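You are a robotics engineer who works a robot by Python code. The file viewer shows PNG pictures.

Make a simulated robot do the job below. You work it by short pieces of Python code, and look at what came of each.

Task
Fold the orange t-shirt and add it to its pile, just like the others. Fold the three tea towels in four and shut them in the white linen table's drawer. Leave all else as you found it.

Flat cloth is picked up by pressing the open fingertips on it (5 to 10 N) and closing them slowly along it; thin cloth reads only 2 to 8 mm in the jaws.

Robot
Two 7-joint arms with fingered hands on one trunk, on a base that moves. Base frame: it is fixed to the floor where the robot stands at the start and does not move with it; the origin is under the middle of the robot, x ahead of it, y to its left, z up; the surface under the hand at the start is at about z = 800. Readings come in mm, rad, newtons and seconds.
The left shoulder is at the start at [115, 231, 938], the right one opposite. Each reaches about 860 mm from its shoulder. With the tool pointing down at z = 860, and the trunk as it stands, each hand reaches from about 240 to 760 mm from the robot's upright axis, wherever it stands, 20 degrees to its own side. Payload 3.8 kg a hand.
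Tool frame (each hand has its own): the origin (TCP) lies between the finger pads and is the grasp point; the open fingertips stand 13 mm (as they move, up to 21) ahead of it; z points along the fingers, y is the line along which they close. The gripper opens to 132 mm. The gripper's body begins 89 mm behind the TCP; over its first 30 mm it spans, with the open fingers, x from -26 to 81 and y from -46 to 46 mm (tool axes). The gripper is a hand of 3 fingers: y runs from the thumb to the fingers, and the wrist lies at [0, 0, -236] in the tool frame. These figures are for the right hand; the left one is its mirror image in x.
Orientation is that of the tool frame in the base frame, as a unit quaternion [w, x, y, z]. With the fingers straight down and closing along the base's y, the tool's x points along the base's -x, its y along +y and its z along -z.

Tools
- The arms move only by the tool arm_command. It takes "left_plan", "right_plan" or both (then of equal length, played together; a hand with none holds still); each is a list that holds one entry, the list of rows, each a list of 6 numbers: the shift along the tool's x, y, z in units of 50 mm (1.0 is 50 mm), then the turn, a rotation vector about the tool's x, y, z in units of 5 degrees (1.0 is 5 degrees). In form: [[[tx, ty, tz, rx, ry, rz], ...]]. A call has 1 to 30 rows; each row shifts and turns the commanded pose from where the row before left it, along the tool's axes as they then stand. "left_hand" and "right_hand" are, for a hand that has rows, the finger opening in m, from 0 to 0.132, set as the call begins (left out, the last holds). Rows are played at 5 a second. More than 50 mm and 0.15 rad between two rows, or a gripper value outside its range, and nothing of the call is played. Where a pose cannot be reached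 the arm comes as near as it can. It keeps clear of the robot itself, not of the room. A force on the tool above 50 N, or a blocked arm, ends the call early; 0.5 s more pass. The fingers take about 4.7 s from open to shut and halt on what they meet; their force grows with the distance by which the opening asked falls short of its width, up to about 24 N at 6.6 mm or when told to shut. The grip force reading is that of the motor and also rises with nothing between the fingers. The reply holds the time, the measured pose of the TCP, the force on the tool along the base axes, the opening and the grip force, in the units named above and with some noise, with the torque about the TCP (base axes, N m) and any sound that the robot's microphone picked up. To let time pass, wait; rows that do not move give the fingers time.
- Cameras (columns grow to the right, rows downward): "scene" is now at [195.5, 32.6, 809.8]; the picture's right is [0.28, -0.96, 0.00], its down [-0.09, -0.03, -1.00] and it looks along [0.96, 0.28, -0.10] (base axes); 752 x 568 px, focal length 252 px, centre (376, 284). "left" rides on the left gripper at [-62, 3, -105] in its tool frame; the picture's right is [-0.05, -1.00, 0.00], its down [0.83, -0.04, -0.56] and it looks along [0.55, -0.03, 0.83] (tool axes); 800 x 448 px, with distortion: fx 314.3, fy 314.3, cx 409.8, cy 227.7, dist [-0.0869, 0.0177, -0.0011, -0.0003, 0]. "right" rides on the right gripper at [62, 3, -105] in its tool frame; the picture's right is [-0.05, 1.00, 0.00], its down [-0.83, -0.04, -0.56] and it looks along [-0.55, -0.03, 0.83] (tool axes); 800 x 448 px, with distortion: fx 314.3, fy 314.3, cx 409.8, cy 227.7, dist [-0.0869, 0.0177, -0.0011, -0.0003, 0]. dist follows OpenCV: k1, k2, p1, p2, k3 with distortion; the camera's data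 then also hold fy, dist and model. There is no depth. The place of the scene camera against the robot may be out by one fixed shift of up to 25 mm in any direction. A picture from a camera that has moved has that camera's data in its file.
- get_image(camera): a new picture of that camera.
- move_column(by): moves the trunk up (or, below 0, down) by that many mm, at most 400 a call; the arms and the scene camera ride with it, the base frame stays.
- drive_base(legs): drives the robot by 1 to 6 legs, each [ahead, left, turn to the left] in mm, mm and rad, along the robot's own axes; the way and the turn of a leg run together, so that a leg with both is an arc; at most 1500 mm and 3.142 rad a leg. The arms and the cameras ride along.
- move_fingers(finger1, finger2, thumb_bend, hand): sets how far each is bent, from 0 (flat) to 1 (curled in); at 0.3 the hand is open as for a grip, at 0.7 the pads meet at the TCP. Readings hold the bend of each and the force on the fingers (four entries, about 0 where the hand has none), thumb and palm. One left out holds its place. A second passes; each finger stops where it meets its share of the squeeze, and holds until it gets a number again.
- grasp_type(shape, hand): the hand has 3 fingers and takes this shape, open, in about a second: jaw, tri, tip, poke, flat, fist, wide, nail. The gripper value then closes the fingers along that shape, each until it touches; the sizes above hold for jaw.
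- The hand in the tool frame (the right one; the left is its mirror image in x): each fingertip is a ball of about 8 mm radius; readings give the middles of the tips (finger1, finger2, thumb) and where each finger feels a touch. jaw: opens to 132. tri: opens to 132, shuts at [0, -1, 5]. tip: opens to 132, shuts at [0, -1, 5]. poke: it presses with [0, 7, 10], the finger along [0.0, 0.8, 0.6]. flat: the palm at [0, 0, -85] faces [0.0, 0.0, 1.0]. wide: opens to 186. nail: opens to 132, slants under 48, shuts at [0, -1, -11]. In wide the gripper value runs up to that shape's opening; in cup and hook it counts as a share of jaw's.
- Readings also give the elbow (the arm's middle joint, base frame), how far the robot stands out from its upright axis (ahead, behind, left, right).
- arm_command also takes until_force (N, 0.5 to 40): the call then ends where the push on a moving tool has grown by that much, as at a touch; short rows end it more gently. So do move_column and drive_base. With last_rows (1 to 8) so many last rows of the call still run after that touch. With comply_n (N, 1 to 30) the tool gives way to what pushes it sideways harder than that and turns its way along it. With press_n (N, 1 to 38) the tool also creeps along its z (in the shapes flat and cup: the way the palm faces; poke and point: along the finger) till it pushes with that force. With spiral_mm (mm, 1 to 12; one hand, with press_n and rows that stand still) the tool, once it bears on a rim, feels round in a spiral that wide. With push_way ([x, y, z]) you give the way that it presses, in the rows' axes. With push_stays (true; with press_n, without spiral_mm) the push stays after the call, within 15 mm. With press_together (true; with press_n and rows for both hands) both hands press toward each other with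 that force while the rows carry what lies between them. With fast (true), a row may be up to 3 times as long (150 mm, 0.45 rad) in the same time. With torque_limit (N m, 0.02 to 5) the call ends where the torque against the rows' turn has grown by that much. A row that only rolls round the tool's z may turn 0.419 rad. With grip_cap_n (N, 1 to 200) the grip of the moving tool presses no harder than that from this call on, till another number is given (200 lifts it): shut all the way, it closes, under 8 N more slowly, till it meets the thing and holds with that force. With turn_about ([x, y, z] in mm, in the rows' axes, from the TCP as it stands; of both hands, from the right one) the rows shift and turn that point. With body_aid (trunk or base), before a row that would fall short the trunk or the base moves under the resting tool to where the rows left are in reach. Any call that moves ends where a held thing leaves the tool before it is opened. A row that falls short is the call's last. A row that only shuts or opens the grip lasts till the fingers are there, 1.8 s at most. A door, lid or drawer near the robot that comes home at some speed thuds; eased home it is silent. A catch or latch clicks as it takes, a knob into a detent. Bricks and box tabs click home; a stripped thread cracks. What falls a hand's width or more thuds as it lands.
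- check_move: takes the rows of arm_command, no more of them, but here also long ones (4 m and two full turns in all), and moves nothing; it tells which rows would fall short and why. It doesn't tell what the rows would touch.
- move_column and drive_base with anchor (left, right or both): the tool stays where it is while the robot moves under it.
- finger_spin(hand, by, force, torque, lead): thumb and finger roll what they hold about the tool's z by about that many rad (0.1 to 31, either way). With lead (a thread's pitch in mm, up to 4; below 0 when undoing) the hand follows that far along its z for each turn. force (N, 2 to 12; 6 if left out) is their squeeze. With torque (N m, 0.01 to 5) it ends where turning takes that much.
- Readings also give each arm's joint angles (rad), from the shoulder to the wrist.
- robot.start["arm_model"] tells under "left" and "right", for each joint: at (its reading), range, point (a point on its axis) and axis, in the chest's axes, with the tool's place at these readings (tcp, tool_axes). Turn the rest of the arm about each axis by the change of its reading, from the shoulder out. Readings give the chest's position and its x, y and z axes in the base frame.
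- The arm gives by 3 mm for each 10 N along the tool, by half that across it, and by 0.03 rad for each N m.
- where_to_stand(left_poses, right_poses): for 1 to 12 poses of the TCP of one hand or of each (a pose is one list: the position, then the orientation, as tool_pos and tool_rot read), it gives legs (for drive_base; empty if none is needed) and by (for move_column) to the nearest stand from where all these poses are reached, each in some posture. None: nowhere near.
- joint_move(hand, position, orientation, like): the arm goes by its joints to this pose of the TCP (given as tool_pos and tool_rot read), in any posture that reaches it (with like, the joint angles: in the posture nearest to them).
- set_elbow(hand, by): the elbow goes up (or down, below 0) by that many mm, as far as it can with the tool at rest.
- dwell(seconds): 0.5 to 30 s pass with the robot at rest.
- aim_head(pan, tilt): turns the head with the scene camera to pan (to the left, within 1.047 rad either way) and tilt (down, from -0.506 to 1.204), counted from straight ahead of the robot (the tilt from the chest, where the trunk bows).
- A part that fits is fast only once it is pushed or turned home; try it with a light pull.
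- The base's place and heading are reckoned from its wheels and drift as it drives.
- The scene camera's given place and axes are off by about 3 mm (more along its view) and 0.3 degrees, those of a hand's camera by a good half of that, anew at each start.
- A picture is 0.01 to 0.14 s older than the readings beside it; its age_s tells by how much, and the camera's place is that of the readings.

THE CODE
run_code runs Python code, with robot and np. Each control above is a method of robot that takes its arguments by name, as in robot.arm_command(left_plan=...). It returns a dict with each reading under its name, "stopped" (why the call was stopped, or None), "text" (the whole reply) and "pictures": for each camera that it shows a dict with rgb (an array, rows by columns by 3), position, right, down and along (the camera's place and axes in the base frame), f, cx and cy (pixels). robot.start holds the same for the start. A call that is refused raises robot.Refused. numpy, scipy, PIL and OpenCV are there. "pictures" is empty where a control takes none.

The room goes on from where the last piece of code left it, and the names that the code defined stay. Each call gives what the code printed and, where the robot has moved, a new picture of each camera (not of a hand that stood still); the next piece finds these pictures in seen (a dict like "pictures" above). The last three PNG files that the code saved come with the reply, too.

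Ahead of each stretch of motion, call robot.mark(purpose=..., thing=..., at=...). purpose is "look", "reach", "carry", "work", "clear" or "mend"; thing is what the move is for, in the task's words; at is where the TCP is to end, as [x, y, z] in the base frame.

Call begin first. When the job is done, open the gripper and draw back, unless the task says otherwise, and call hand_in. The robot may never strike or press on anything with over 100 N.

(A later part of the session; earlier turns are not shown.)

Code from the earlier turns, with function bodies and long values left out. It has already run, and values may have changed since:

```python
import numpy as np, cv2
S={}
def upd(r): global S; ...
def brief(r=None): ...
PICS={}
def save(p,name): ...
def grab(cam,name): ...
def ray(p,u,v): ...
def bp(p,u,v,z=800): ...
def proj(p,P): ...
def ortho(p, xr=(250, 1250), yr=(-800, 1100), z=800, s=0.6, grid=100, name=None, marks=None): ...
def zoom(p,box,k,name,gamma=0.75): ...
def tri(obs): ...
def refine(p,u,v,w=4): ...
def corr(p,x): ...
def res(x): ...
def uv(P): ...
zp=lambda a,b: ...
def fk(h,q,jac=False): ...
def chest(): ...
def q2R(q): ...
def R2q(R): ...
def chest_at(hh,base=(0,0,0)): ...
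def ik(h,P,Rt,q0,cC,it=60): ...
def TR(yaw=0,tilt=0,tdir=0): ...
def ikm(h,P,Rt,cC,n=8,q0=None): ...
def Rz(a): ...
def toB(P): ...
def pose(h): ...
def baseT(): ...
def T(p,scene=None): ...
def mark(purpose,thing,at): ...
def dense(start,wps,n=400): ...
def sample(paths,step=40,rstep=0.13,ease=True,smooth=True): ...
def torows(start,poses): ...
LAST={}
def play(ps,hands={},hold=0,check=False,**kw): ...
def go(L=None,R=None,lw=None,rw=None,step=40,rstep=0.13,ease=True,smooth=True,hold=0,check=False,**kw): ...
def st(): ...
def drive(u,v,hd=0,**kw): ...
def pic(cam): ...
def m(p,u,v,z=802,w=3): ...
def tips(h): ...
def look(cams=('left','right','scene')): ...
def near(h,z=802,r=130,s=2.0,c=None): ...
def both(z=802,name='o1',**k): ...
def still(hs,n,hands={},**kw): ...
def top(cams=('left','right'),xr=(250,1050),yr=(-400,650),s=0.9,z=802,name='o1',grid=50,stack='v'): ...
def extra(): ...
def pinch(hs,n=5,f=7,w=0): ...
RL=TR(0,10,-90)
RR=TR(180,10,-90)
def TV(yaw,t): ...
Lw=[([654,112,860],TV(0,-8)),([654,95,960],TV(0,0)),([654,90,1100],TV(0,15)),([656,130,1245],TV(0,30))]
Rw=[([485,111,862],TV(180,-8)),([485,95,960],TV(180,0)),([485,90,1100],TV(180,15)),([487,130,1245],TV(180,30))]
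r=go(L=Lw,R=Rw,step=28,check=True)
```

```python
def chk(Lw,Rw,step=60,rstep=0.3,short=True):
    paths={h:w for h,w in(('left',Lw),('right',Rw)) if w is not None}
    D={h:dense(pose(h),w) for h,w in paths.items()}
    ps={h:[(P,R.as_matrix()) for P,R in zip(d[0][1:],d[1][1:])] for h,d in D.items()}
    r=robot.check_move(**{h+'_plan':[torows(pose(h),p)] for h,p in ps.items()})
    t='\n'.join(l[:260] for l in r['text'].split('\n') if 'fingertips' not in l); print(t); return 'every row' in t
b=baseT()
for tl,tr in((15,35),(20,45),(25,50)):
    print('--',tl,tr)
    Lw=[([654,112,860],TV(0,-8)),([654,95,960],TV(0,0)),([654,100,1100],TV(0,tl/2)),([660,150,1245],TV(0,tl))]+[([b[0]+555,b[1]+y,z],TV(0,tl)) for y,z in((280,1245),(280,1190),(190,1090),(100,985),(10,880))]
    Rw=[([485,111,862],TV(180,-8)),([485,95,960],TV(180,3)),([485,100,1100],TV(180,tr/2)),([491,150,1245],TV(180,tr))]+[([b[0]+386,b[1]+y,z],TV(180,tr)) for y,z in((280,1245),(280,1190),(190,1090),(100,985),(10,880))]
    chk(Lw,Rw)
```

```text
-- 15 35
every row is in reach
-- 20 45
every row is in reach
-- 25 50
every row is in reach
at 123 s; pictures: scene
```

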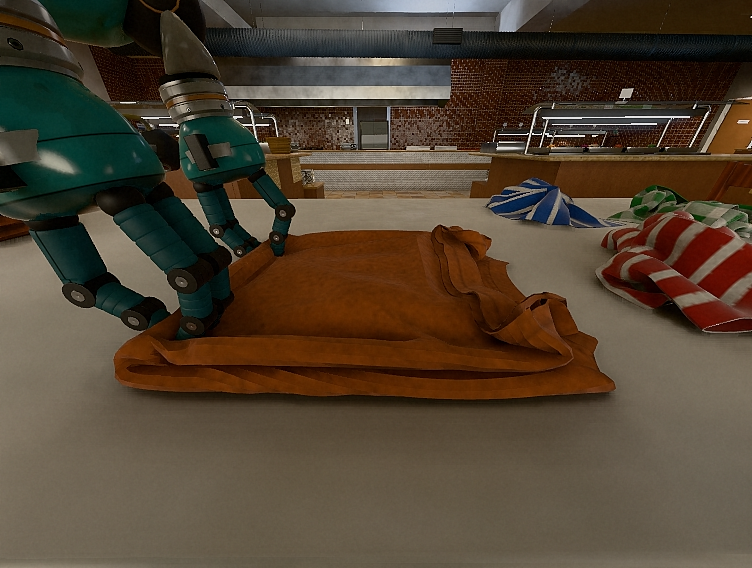

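```python
Lw=[([654,112,860],TV(0,-8)),([654,100,960],TV(0,0)),([656,110,1100],TV(0,5)),([660,170,1245],TV(0,12))]
Rw=[([485,111,862],TV(180,-8)),([485,100,960],TV(180,3)),([487,110,1100],TV(180,15)),([491,170,1245],TV(180,30))]
r=go(L=Lw,R=Rw,step=28,check=True)
if 'every row' in r['text']:
    mark('carry','orange t-shirt',[491,170,1245])
    go(L=Lw,R=Rw,step=28); st(); extra()
    upd(robot.aim_head(pan=0.5,tilt=0.1))
```

```text
17 rows; every row is in reach
left fingertips at the last pose, as now bent (base frame): [[644.0, 259.0, 1238.0], [620.0, 256.0, 1238.0], [635.0, 237.0, 1234.0]]
right fingertips at the last pose, as now bent (base frame): [[475.0, 226.0, 1230.0], [452.0, 223.0, 1230.0], [461.0, 241.0, 1242.0]]
t 126.7 base [ 1.21208e+02 -2.96830e+01  1.00000e-03] h 180.0 stopped None sound None
  left [ 660.7  166.9 1242. ] yaw -0 z [-0.    0.22 -0.98] F [-1.7  0.3 -0.6] w 6.7 gf 24.1 q [ 2.82  0.79 -2.04  0.85 -0.94  2.01 -1.1 ] elb z 1356.0
  right [ 489.1  169.9 1241.7] yaw -180 z [-0.    0.5  -0.87] F [ 0.9 -0.  -1.7] w 7.5 gf 23.9 q [ 2.46  0.38 -0.8   1.23 -1.26  1.65  0.04] elb z 1272.0
at 128 s; pictures: scene, right, left
```

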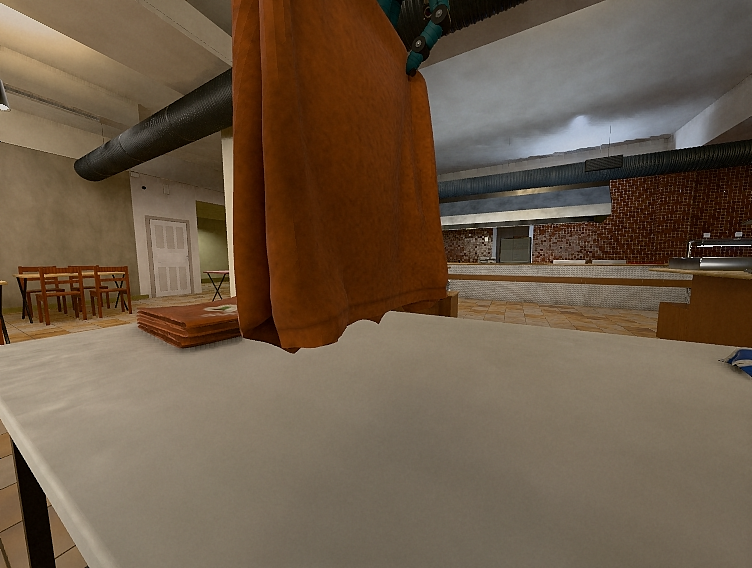

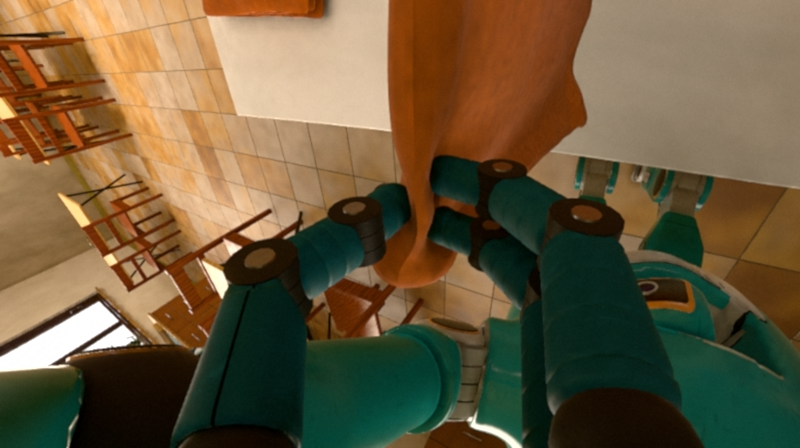

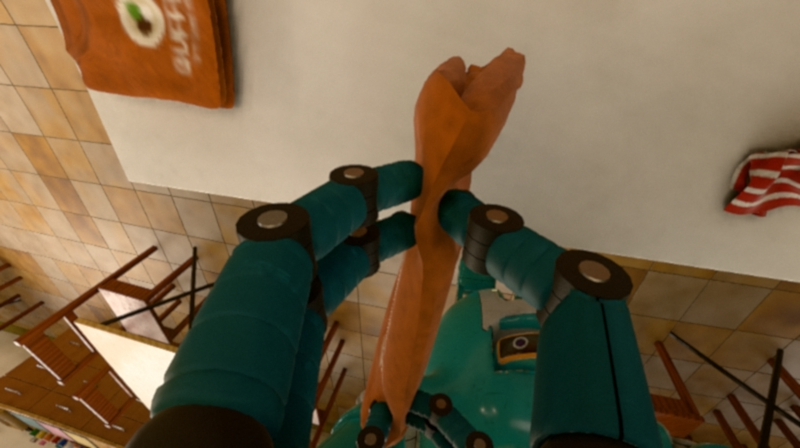

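```python
look(); ps=LAST['scene']; pl=LAST['left']; pr=LAST['right']
def bpl(p,u,v,axis,val):
    d=ray(p,u,v)[0]; return (p['position']+(val-p['position'][axis])/d[axis]*d).round(0)
for n,(a,b_) in dict(nearchest=(243,338),collar=(295,353),hemcorner=(283,348),hem2=(335,343),collar2=(380,323),far=(447,295)).items(): print(n,bpl(ps,a,b_,1,185),bpl(ps,a,b_,1,130))
print(tri([(ps,283,346),(pr,585,123)]))
ortho(pl,xr=(520,920),yr=(520,1000),s=2,z=850,grid=50,name='o1')
# pile top height from two views of the print's green spot
def spot(p,box):
    a=p['rgb'][box[1]:box[3],box[0]:box[2]].astype(float); g=np.clip(a[...,1]-a[...,0]-5,0,None)*np.clip(a[...,1]-a[...,2]-15,0,None)
    yy,xx=np.mgrid[:g.shape[0],:g.shape[1]]; return (g*xx).sum()/g.sum()+box[0],(g*yy).sum()/g.sum()+box[1]
o=[(pl,*spot(pl,(115,0,165,40))),(PICS['b_r'],*spot(PICS['b_r'],(715,195,755,230))),(PICS['b_s'],*spot(PICS['b_s'],(125,235,170,250)))]
print([x[1:] for x in o],tri(o))
```

```text
nearchest [428. 185. 929.] [392. 130. 947.]
collar [474. 185. 903.] [422. 130. 931.]
hemcorner [461. 185. 912.] [414. 130. 936.]
hem2 [528. 185. 896.] [457. 130. 926.]
collar2 [630. 185. 893.] [524. 130. 924.]
far [1047.  185.  880.] [795. 130. 915.]
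(array([436.96133985, 132.68175192, 928.13300909]), [array([27.8,  2.1]), array([-12.6,   9.1])])
[(np.float64(133.65133844018618), np.float64(10.646691664174584)), (np.float64(734.1989001329757), np.float64(214.82194775631635)), (np.float64(147.77086280056577), np.float64(241.26166902404526))] (array([730.62528375, 733.36926079, 850.52156877]), [array([2.8, 1.4]), array([0.4, 2.4]), array([-1.5,  0.3])])
at 128 s; pictures: o1.png
```

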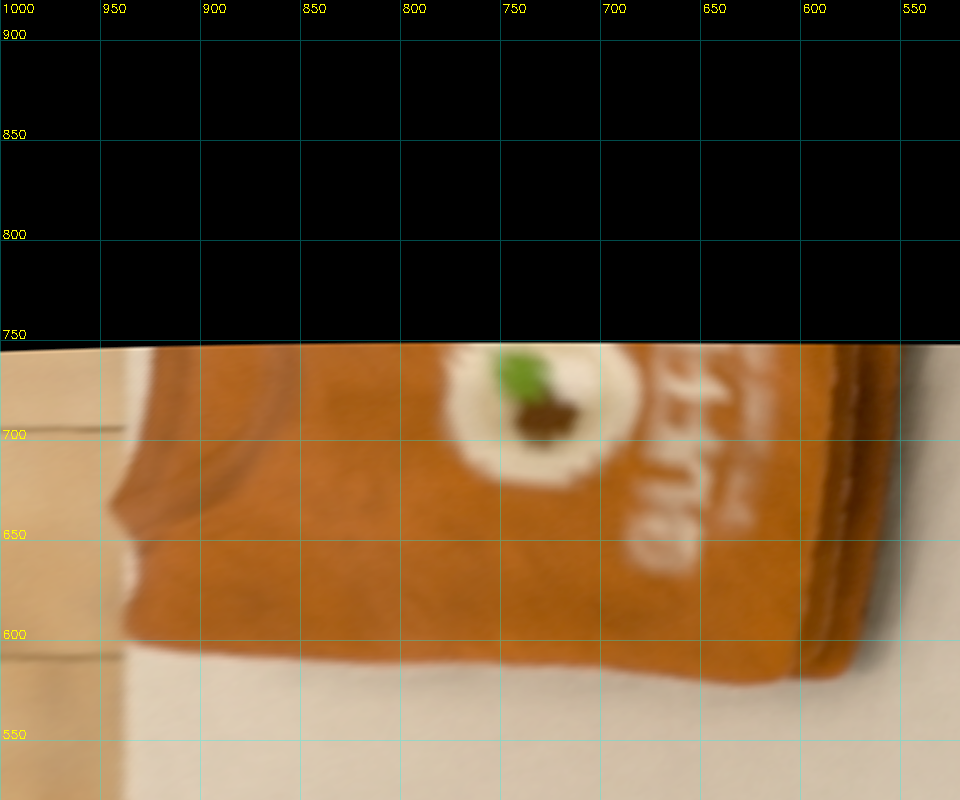

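```python
def T0(name,hd):
    p=dict(PICS[name]); p['hd']=hd; return T(p)
sl=T0('sl',0); sr=T0('sr',0)
print('near-left leg foot',bp(sl,241,411,0).round(0),bp(sl,250,409,0).round(0),bp(PICS['b_s'],113,562,0).round(0))
print('near-right leg foot',bp(sr,420,418,0).round(0),bp(sr,429,419,0).round(0),bp(PICS['b_s'],712,556,0).round(0))
# knees, seen from the left hand at h=260 (base u=-59,v=198)
print('feet',bp(PICS['b_l'],448,147,0).round(0),bp(PICS['b_l'],520,150,0).round(0))
print(tri([(T0('a_left',0),462,222)]) if 0 else '')
for z in (350,450,550): print('knee',z,bp(PICS['b_l'],460,205,z).round(0),bp(PICS['b_l'],560,200,z).round(0),bp(pr,578,165,z).round(0),bp(pr,712,180,z).round(0))
```

```text
near-left leg foot [401. 982.   0.] [431. 959.   0.] [422. 953.   0.]
near-right leg foot [ 430. -775.    0.] [ 396. -794.    0.] [ 426. -775.    0.]
feet [ 28. 370.   0.] [35. 61.  0.]

knee 350 [-51. 354. 350.] [-10.  10. 350.] [180. 122. 350.] [ 201. -205.  350.]
knee 450 [  6. 375. 450.] [ 43.  68. 450.] [218. 121. 450.] [ 236. -172.  450.]
knee 550 [ 63. 396. 550.] [ 95. 126. 550.] [256. 121. 550.] [ 272. -140.  550.]
at 128 s; pictures: none, as the robot has not moved
```

```python
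mark('carry','orange t-shirt',[615,950,1242])
drive(242,750,0); st(); extra()
upd(robot.aim_head(pan=0.3,tilt=0.2))
look(); top(('left',),xr=(480,920),yr=(520,1050),s=1.8,z=850)
```

```text
t 139.4 base [ 2.45541e+02  7.17783e+02 -3.00000e-03] h 180.0 stopped stopped in leg 1: the robot was blocked (the scanner: something stands in the base's way); the commanded pose is now the measured one sound None
  left [ 780.6  907.3 1241.5] yaw -0 z [-0.    0.22 -0.98] F [-1.5  0.4 -0.3] w 6.7 gf 24.3 q [ 2.82  0.79 -2.04  0.85 -0.94  2.01 -1.1 ] elb z 1356.0
  right [ 609.7  910.5 1241.4] yaw -180 z [ 0.    0.5  -0.87] F [ 0.9 -0.  -1.6] w 7.5 gf 24.2 q [ 2.46  0.38 -0.8   1.23 -1.26  1.65  0.04] elb z 1272.0
   >> stops so far: 1
   >> stopped in leg 1: the robot was blocked (the scanner: something stands in the base's way); the commanded pose is now the measured one
at 140 s; pictures: scene, right, left, o1.png
```

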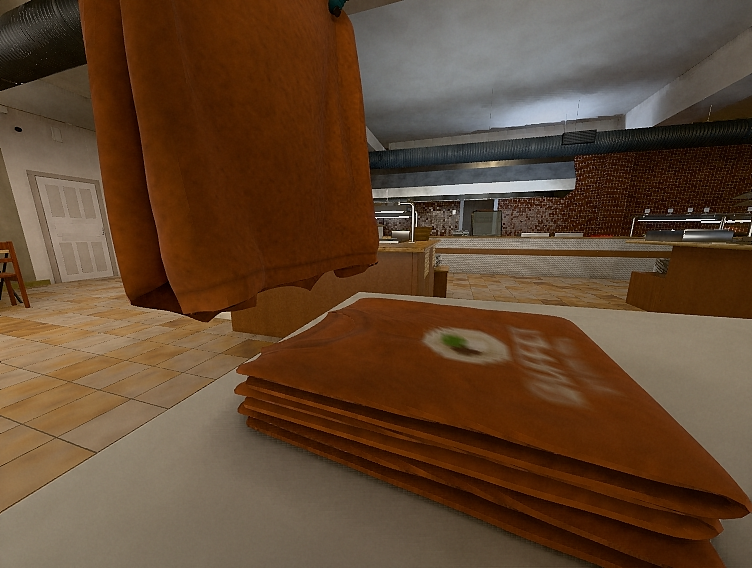

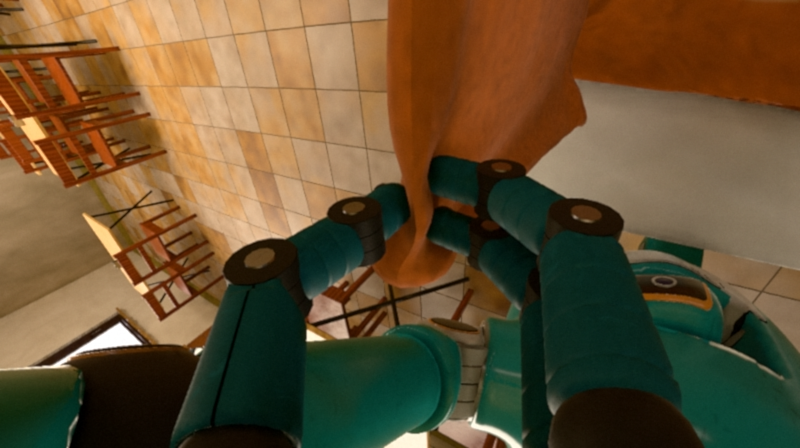

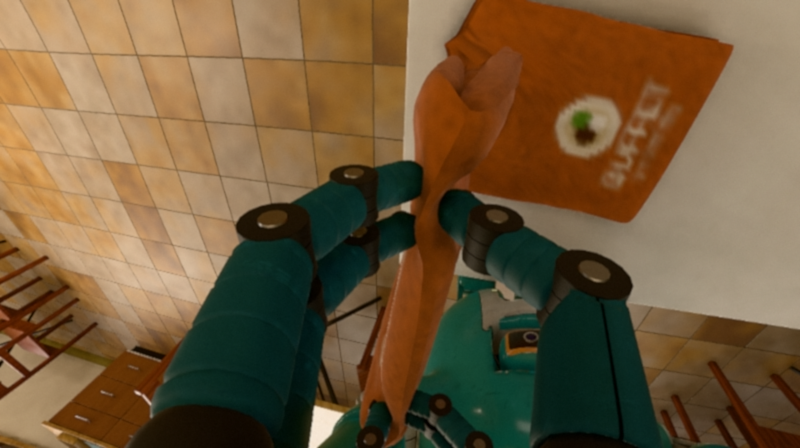

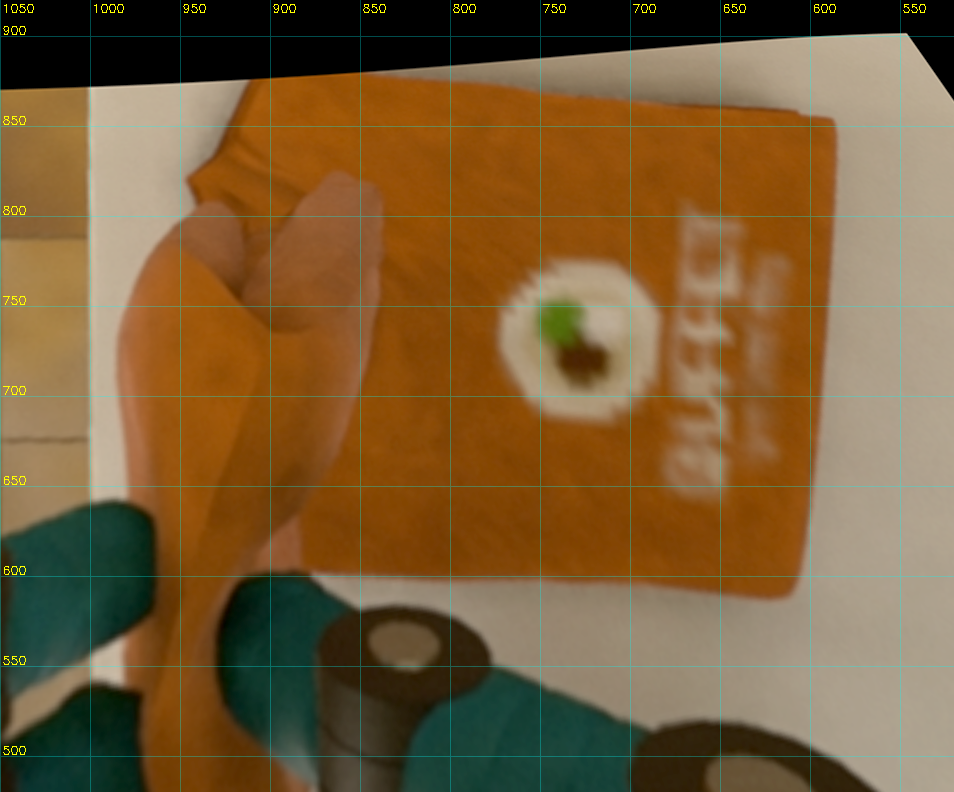

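```python
ps=LAST['scene']
for n,(a,b_,uu) in dict(chest_n=(132,305,560),hem_n=(185,314,562),collar_n=(203,321,620),hem_mid=(258,293,690),collar_f=(307,289,770),hem_f=(377,264,828),hem_f2=(340,278,790)).items(): print(n,bpl(ps,a,b_,0,uu))
print('pile corner',bpl(ps,236,370,0,604),bpl(ps,750,515,0,590))
b=baseT()
def pair(um,v,z,tl,tr): return ([um+84.5,v-6,z],TV(-4,tl)),([um-84.5,v+6,z],TV(176,tr))
def pairs(lst): 
    x=[pair(*a) for a in lst]; return [a[0] for a in x],[a[1] for a in x]
chk(*pairs([(735,985,1235,22,40),(742,1000,1170,25,45),(738,b[1]+240,1150,25,45),(734,b[1]+170,1075,25,45),(728,b[1]+90,980,25,45),(724,b[1]+20,885,25,45)]))
```

```text
chest_n [560. 945. 924.]
hem_n [562. 902. 921.]
collar_n [620. 964. 890.]
hem_mid [690. 963. 901.]
collar_f [770. 948. 889.]
hem_f [828. 858. 922.]
hem_f2 [790. 904. 904.]
pile corner [604. 914. 858.] [590. 612. 844.]
left hand would fall short: row 1 (row 1: the arm would meet the other arm; short by 10.0 mm and 0.017 rad; another posture of the arm reaches the last pose; with body_aid the robot looks for a place from which the rows are in reach)
at 140 s; pictures: scene
```

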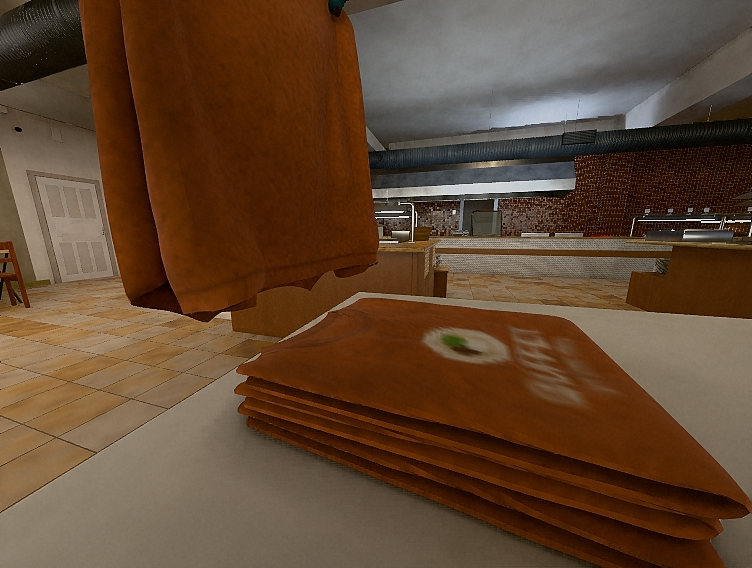

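```python
path=[(722,975,1225,14,36),(742,1000,1163,18,42)]
ok=chk(*pairs(path+[(738,b[1]+270,1160,20,44),(734,b[1]+200,1085,25,45),(728,b[1]+110,980,25,45),(724,b[1]+30,885,25,45)]))
Lw,Rw=pairs(path); r=go(L=Lw,R=Rw,step=18,check=True)
if 'every row' in r['text']:
    mark('carry','orange t-shirt',Rw[-1][0]); go(L=Lw,R=Rw,step=18); st(); extra()
```

```text
every row is in reach
10 rows; every row is in reach
left fingertips at the last pose, as now bent (base frame): [[697.0, 1100.0, 1159.0], [673.0, 1099.0, 1159.0], [686.0, 1080.0, 1155.0]]
right fingertips at the last pose, as now bent (base frame): [[528.0, 1079.0, 1151.0], [504.0, 1078.0, 1152.0], [515.0, 1093.0, 1165.0]]
t 143.0 base [ 2.45541e+02  7.17783e+02 -3.00000e-03] h 180.0 stopped None sound None
  left [ 826.4  993.8 1163. ] yaw -4 z [-0.    0.3  -0.95] F [-1.4  0.3 -0.2] w 6.7 gf 23.3 q [ 2.68  0.92 -2.08  0.98 -1.11  1.86 -1.25] elb z 1322.2
  right [ 657.6 1005.5 1162.8] yaw 175 z [-0.    0.67 -0.74] F [ 0.4  0.1 -0.9] w 7.5 gf 23.6 q [ 2.29  0.24 -0.88  1.18 -1.43  1.29  0.01] elb z 1204.9
   >> stops so far: 1
at 143 s; pictures: scene, right, left
```

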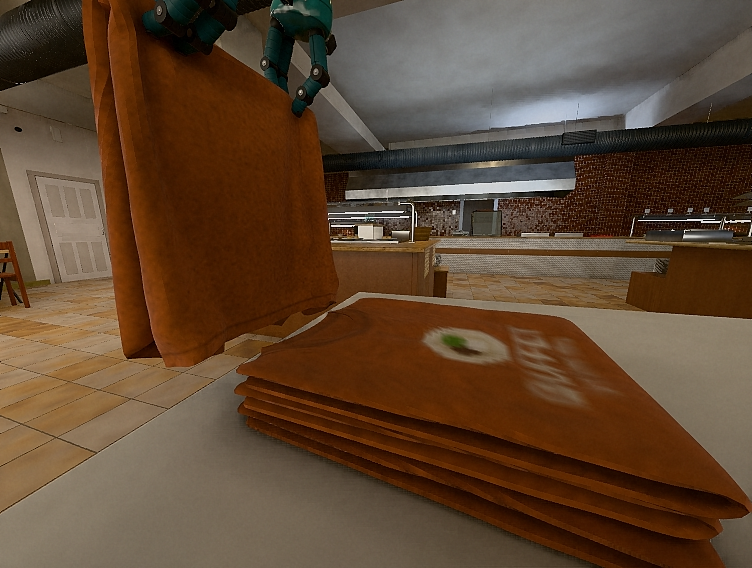

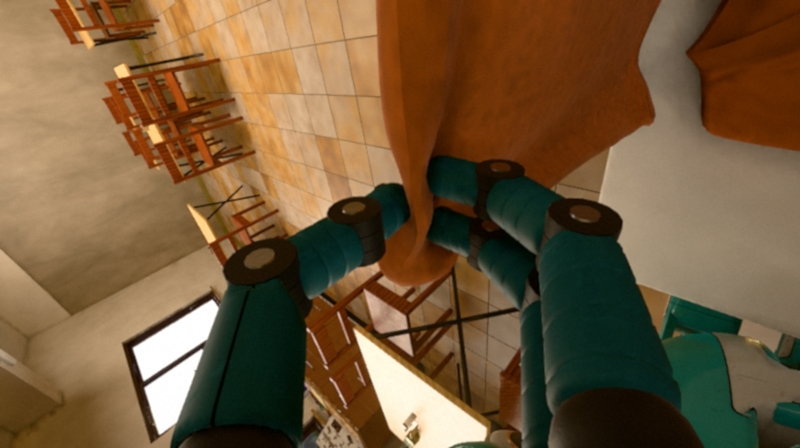

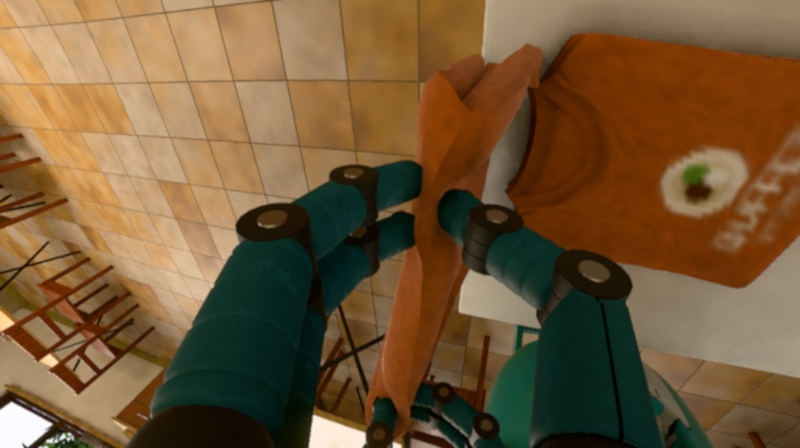

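```python
mark('carry','orange t-shirt',[655,860,1146])
Lw,Rw=pairs([(742,992,1146,19,43)]); go(L=Lw,R=Rw,step=10)
b=baseT(); drive(b[0]-4,b[1]-138,b[2]); st(); extra()
```

```text
t 146.6 base [2.38162e+02 5.75785e+02 3.00000e-03] h 179.0 stopped None sound None
  left [ 823.8  849.8 1145.4] yaw -4 z [ 0.    0.33 -0.95] F [-1.4  0.7 -0.5] w 6.7 gf 23.8 q [ 2.69  0.91 -2.12  1.04 -1.09  1.81 -1.21] elb z 1322.1
  right [ 654.1  861.3 1145.9] yaw 175 z [-0.    0.68 -0.74] F [ 0.5 -0.4 -0.8] w 7.5 gf 23.8 q [ 2.24  0.27 -0.89  1.26 -1.45  1.26  0.04] elb z 1192.0
   >> stops so far: 1
at 147 s; pictures: scene, right, left
```

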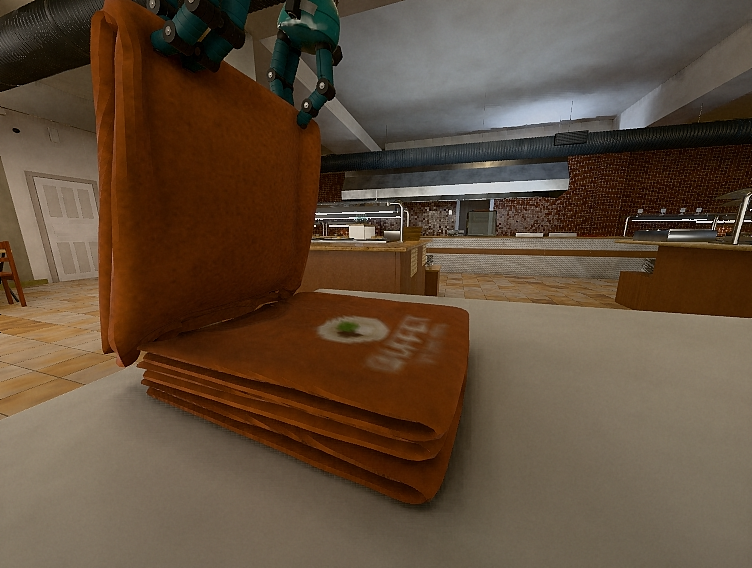

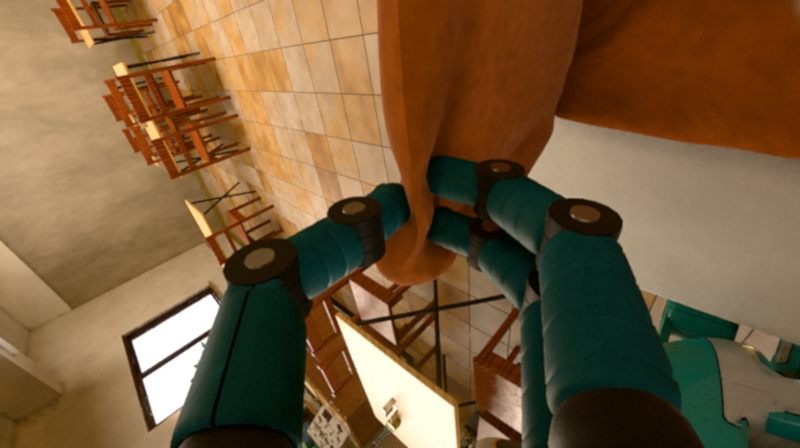

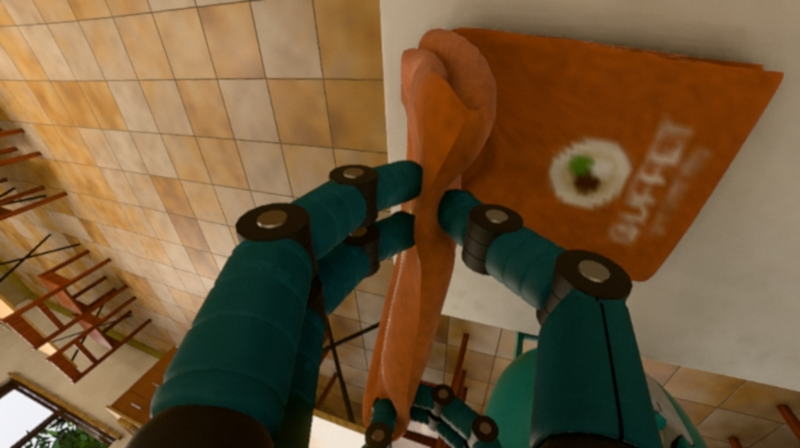

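```python
look(); zoom(LAST['scene'],(80,260,380,400),4,'z1')
path=[(737,820,1112,20,44),(734,760,1050,24,45),(731,710,995,25,45)]
Lw,Rw=pairs(path); r=go(L=Lw,R=Rw,step=16,check=True)
if 'every row' in r['text']:
    mark('carry','orange t-shirt',[640,622,884]); go(L=Lw,R=Rw,step=16); st(); extra()
    look(); zoom(LAST['scene'],(80,200,480,460),3,'z2')
```

```text
15 rows; every row is in reach
left fingertips at the last pose, as now bent (base frame): [[725.0, 812.0, 992.0], [701.0, 810.0, 992.0], [714.0, 792.0, 985.0]]
right fingertips at the last pose, as now bent (base frame): [[556.0, 790.0, 982.0], [532.0, 789.0, 984.0], [543.0, 803.0, 997.0]]
t 150.3 base [2.38135e+02 5.75586e+02 3.00000e-03] h 179.0 stopped None sound None
  left [815.1 703.3 994.9] yaw -4 z [-0.    0.42 -0.91] F [-1.   0.5  0.1] w 6.4 gf 23.6 q [ 2.52  0.61 -2.09  1.19 -1.06  1.61 -0.79] elb z 1273.9
  right [645.6 714.9 994.4] yaw 174 z [-0.    0.71 -0.71] F [ 0.8 -0.1 -0.6] w 7.2 gf 24.5 q [ 1.76  0.7  -0.94  1.96 -1.61  1.09  0.13] elb z 1072.9
   >> stops so far: 1
at 150 s; pictures: scene, right, left, z1.png, z2.png
```

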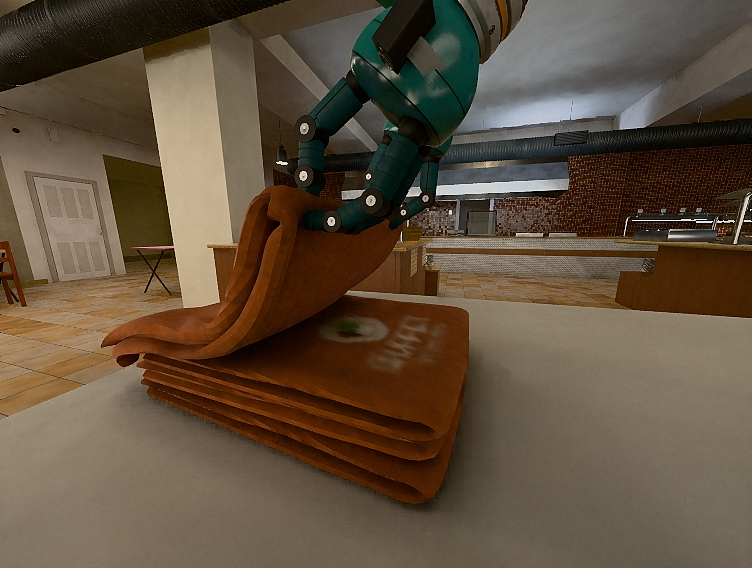

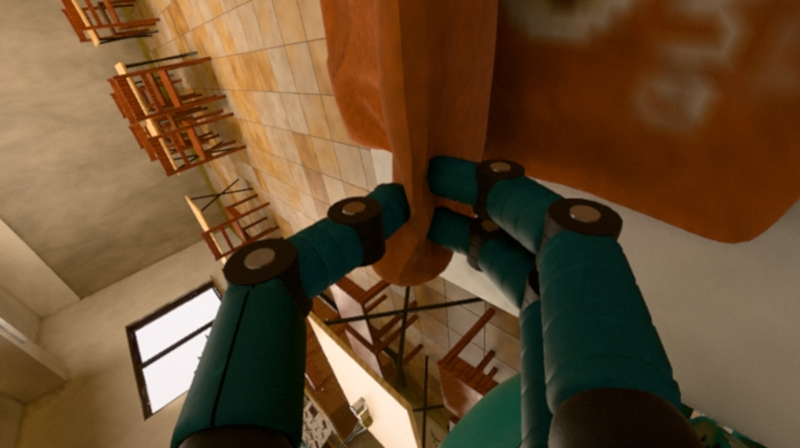

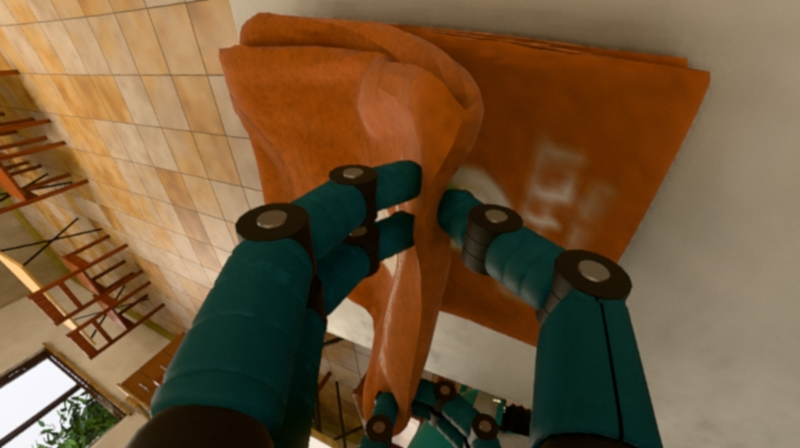

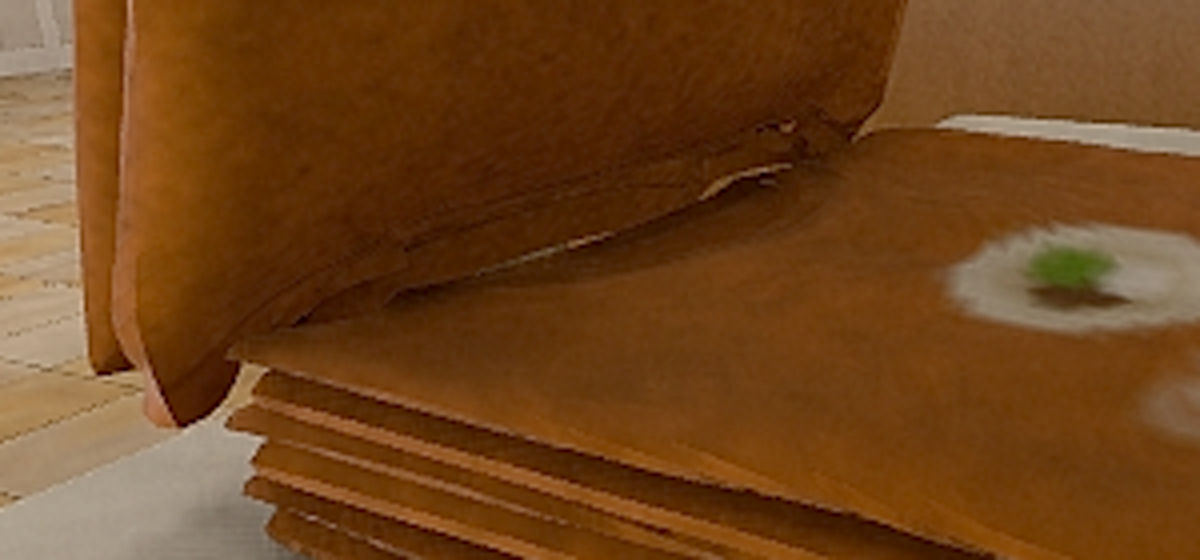

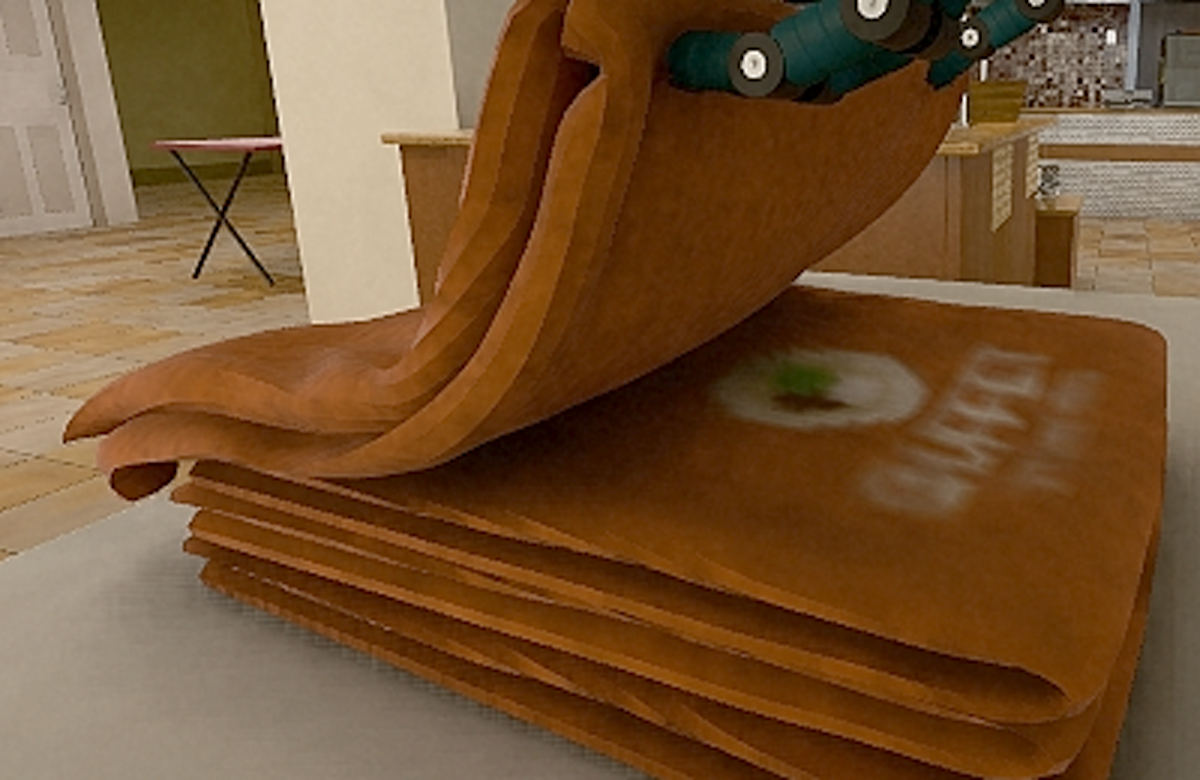

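```python
path=[(728,665,955,26,45),(725,630,915,28,45),(724,616,892,28,45)]
Lw,Rw=pairs(path); r=go(L=Lw,R=Rw,step=12,check=True)
if 'every row' in r['text']:
    go(L=Lw,R=Rw,step=12); st(); extra()
    look(); zoom(LAST['scene'],(80,240,520,520),2.6,'z2'); top(('left',),xr=(520,920),yr=(520,1050),s=1.8,z=870)
```

```text
13 rows; every row is in reach
left fingertips at the last pose, as now bent (base frame): [[731.0, 720.0, 889.0], [707.0, 717.0, 889.0], [720.0, 700.0, 881.0]]
right fingertips at the last pose, as now bent (base frame): [[562.0, 697.0, 880.0], [538.0, 697.0, 881.0], [550.0, 710.0, 895.0]]
t 153.5 base [2.38135e+02 5.75586e+02 3.00000e-03] h 179.0 stopped None sound None
  left [809.1 610.9 892.1] yaw -5 z [ 0.01  0.47 -0.88] F [-1.2  1.1  0.4] w 6.4 gf 24.4 q [ 2.35  0.26 -2.1   0.95 -1.08  1.57 -0.68] elb z 1194.9
  right [640.2 622.3 892.2] yaw 174 z [ 0.    0.71 -0.71] F [-0.3  0.2 -0.7] w 7.2 gf 23.8 q [ 1.44  0.93 -0.96  2.15 -1.68  0.96 -0.06] elb z 1014.9
   >> stops so far: 1
at 154 s; pictures: scene, right, left, z2.png, o1.png
```

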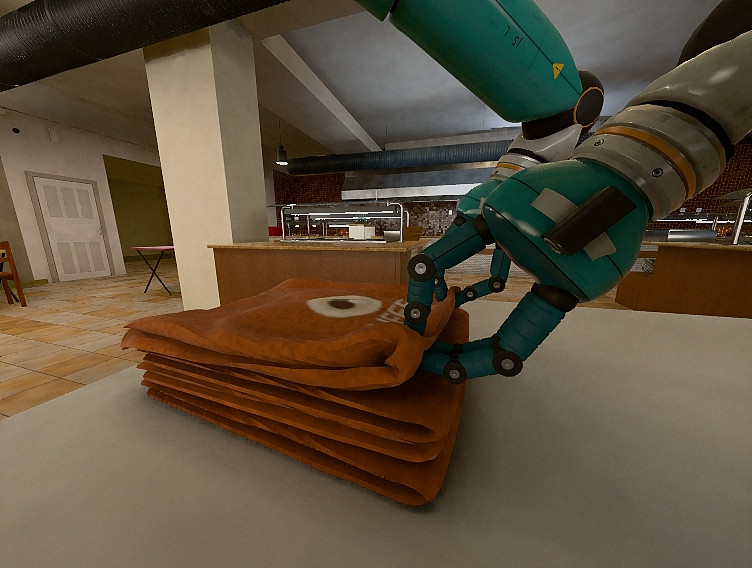

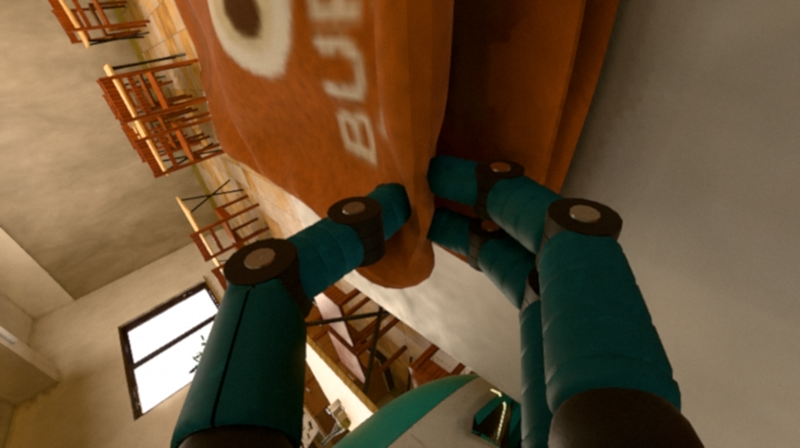

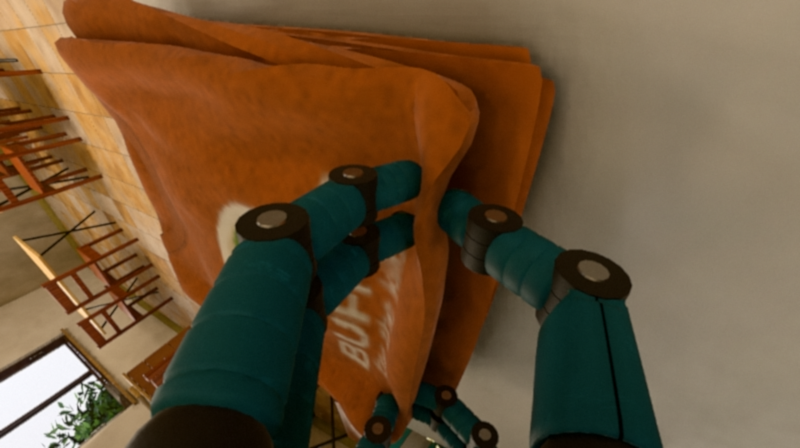

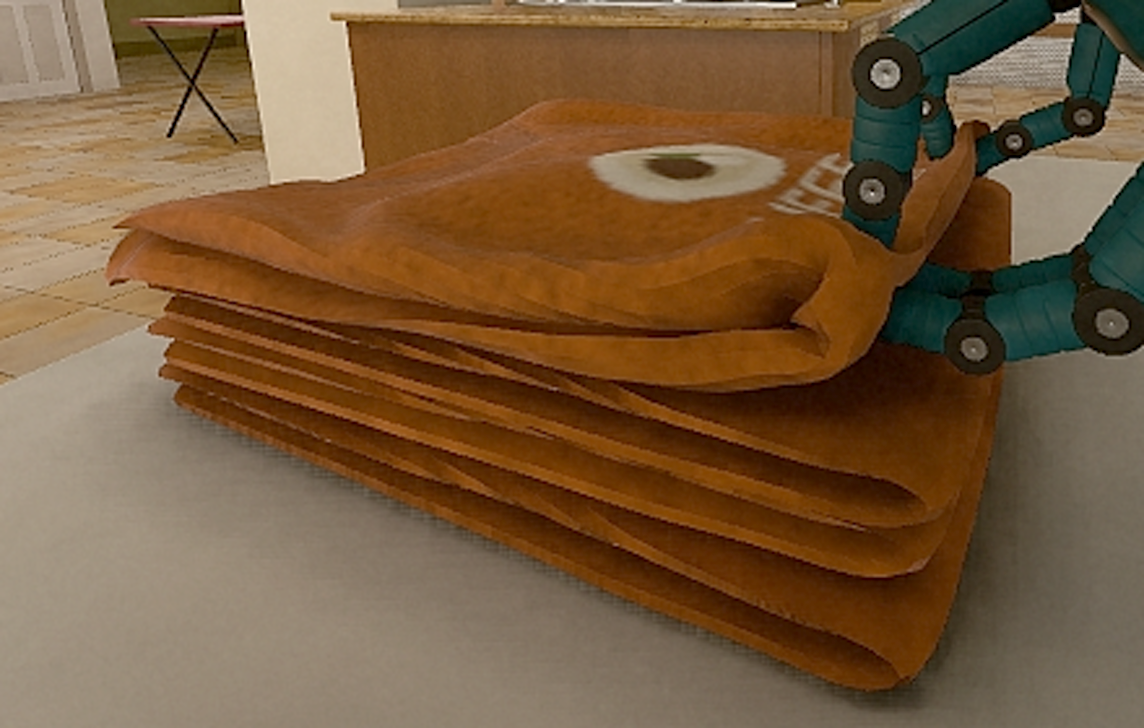

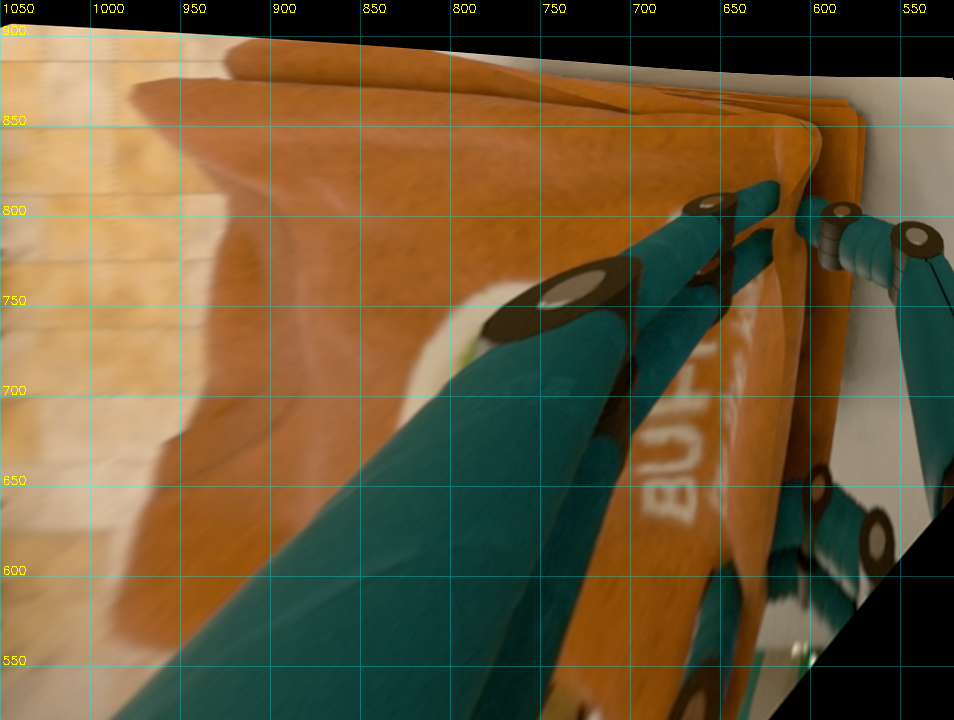

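```python
path=[(725,603,886,28,45)]
Lw,Rw=pairs(path); r=go(L=Lw,R=Rw,step=6,check=True)
chk(*pairs(path+[(724,590,884,28,45),(722,570,890,26,45),(715,565,960,15,35)]))
if 'every row' in r['text']:
    go(L=Lw,R=Rw,step=6)
    mark('clear','orange t-shirt',[638,570,960])
    Lw,Rw=pairs([(725,601,887,28,45),(724,590,889,28,45),(722,570,900,26,45)])
    go(L=Lw,R=Rw,lw=36,rw=36,step=[0.7,4,10]); st(); extra()
    look(); zoom(LAST['scene'],(80,240,520,520),2.6,'z2')
```

```text
4 rows; every row is in reach
left fingertips at the last pose, as now bent (base frame): [[733.0, 706.0, 882.0], [709.0, 704.0, 883.0], [722.0, 686.0, 875.0]]
right fingertips at the last pose, as now bent (base frame): [[564.0, 685.0, 873.0], [540.0, 683.0, 875.0], [552.0, 697.0, 888.0]]
every row is in reach
t 158.8 base [2.38135e+02 5.75586e+02 3.00000e-03] h 179.0 stopped None sound None
  left [806.7 563.5 900.3] yaw -4 z [-0.01  0.44 -0.9 ] F [-0.6  0.4  0.2] w 36.2 gf 0.1 q [ 2.33  0.14 -2.05  0.74 -1.05  1.65 -0.73] elb z 1176.1
  right [637.2 575.6 900.1] yaw 175 z [-0.01  0.71 -0.71] F [-0.6  0.4 -0.6] w 36.5 gf 0.0 q [ 1.37  1.08 -0.89  2.21 -1.56  0.95 -0.18] elb z 1027.0
   >> stops so far: 1
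at 159 s; pictures: scene, right, left, z2.png
```

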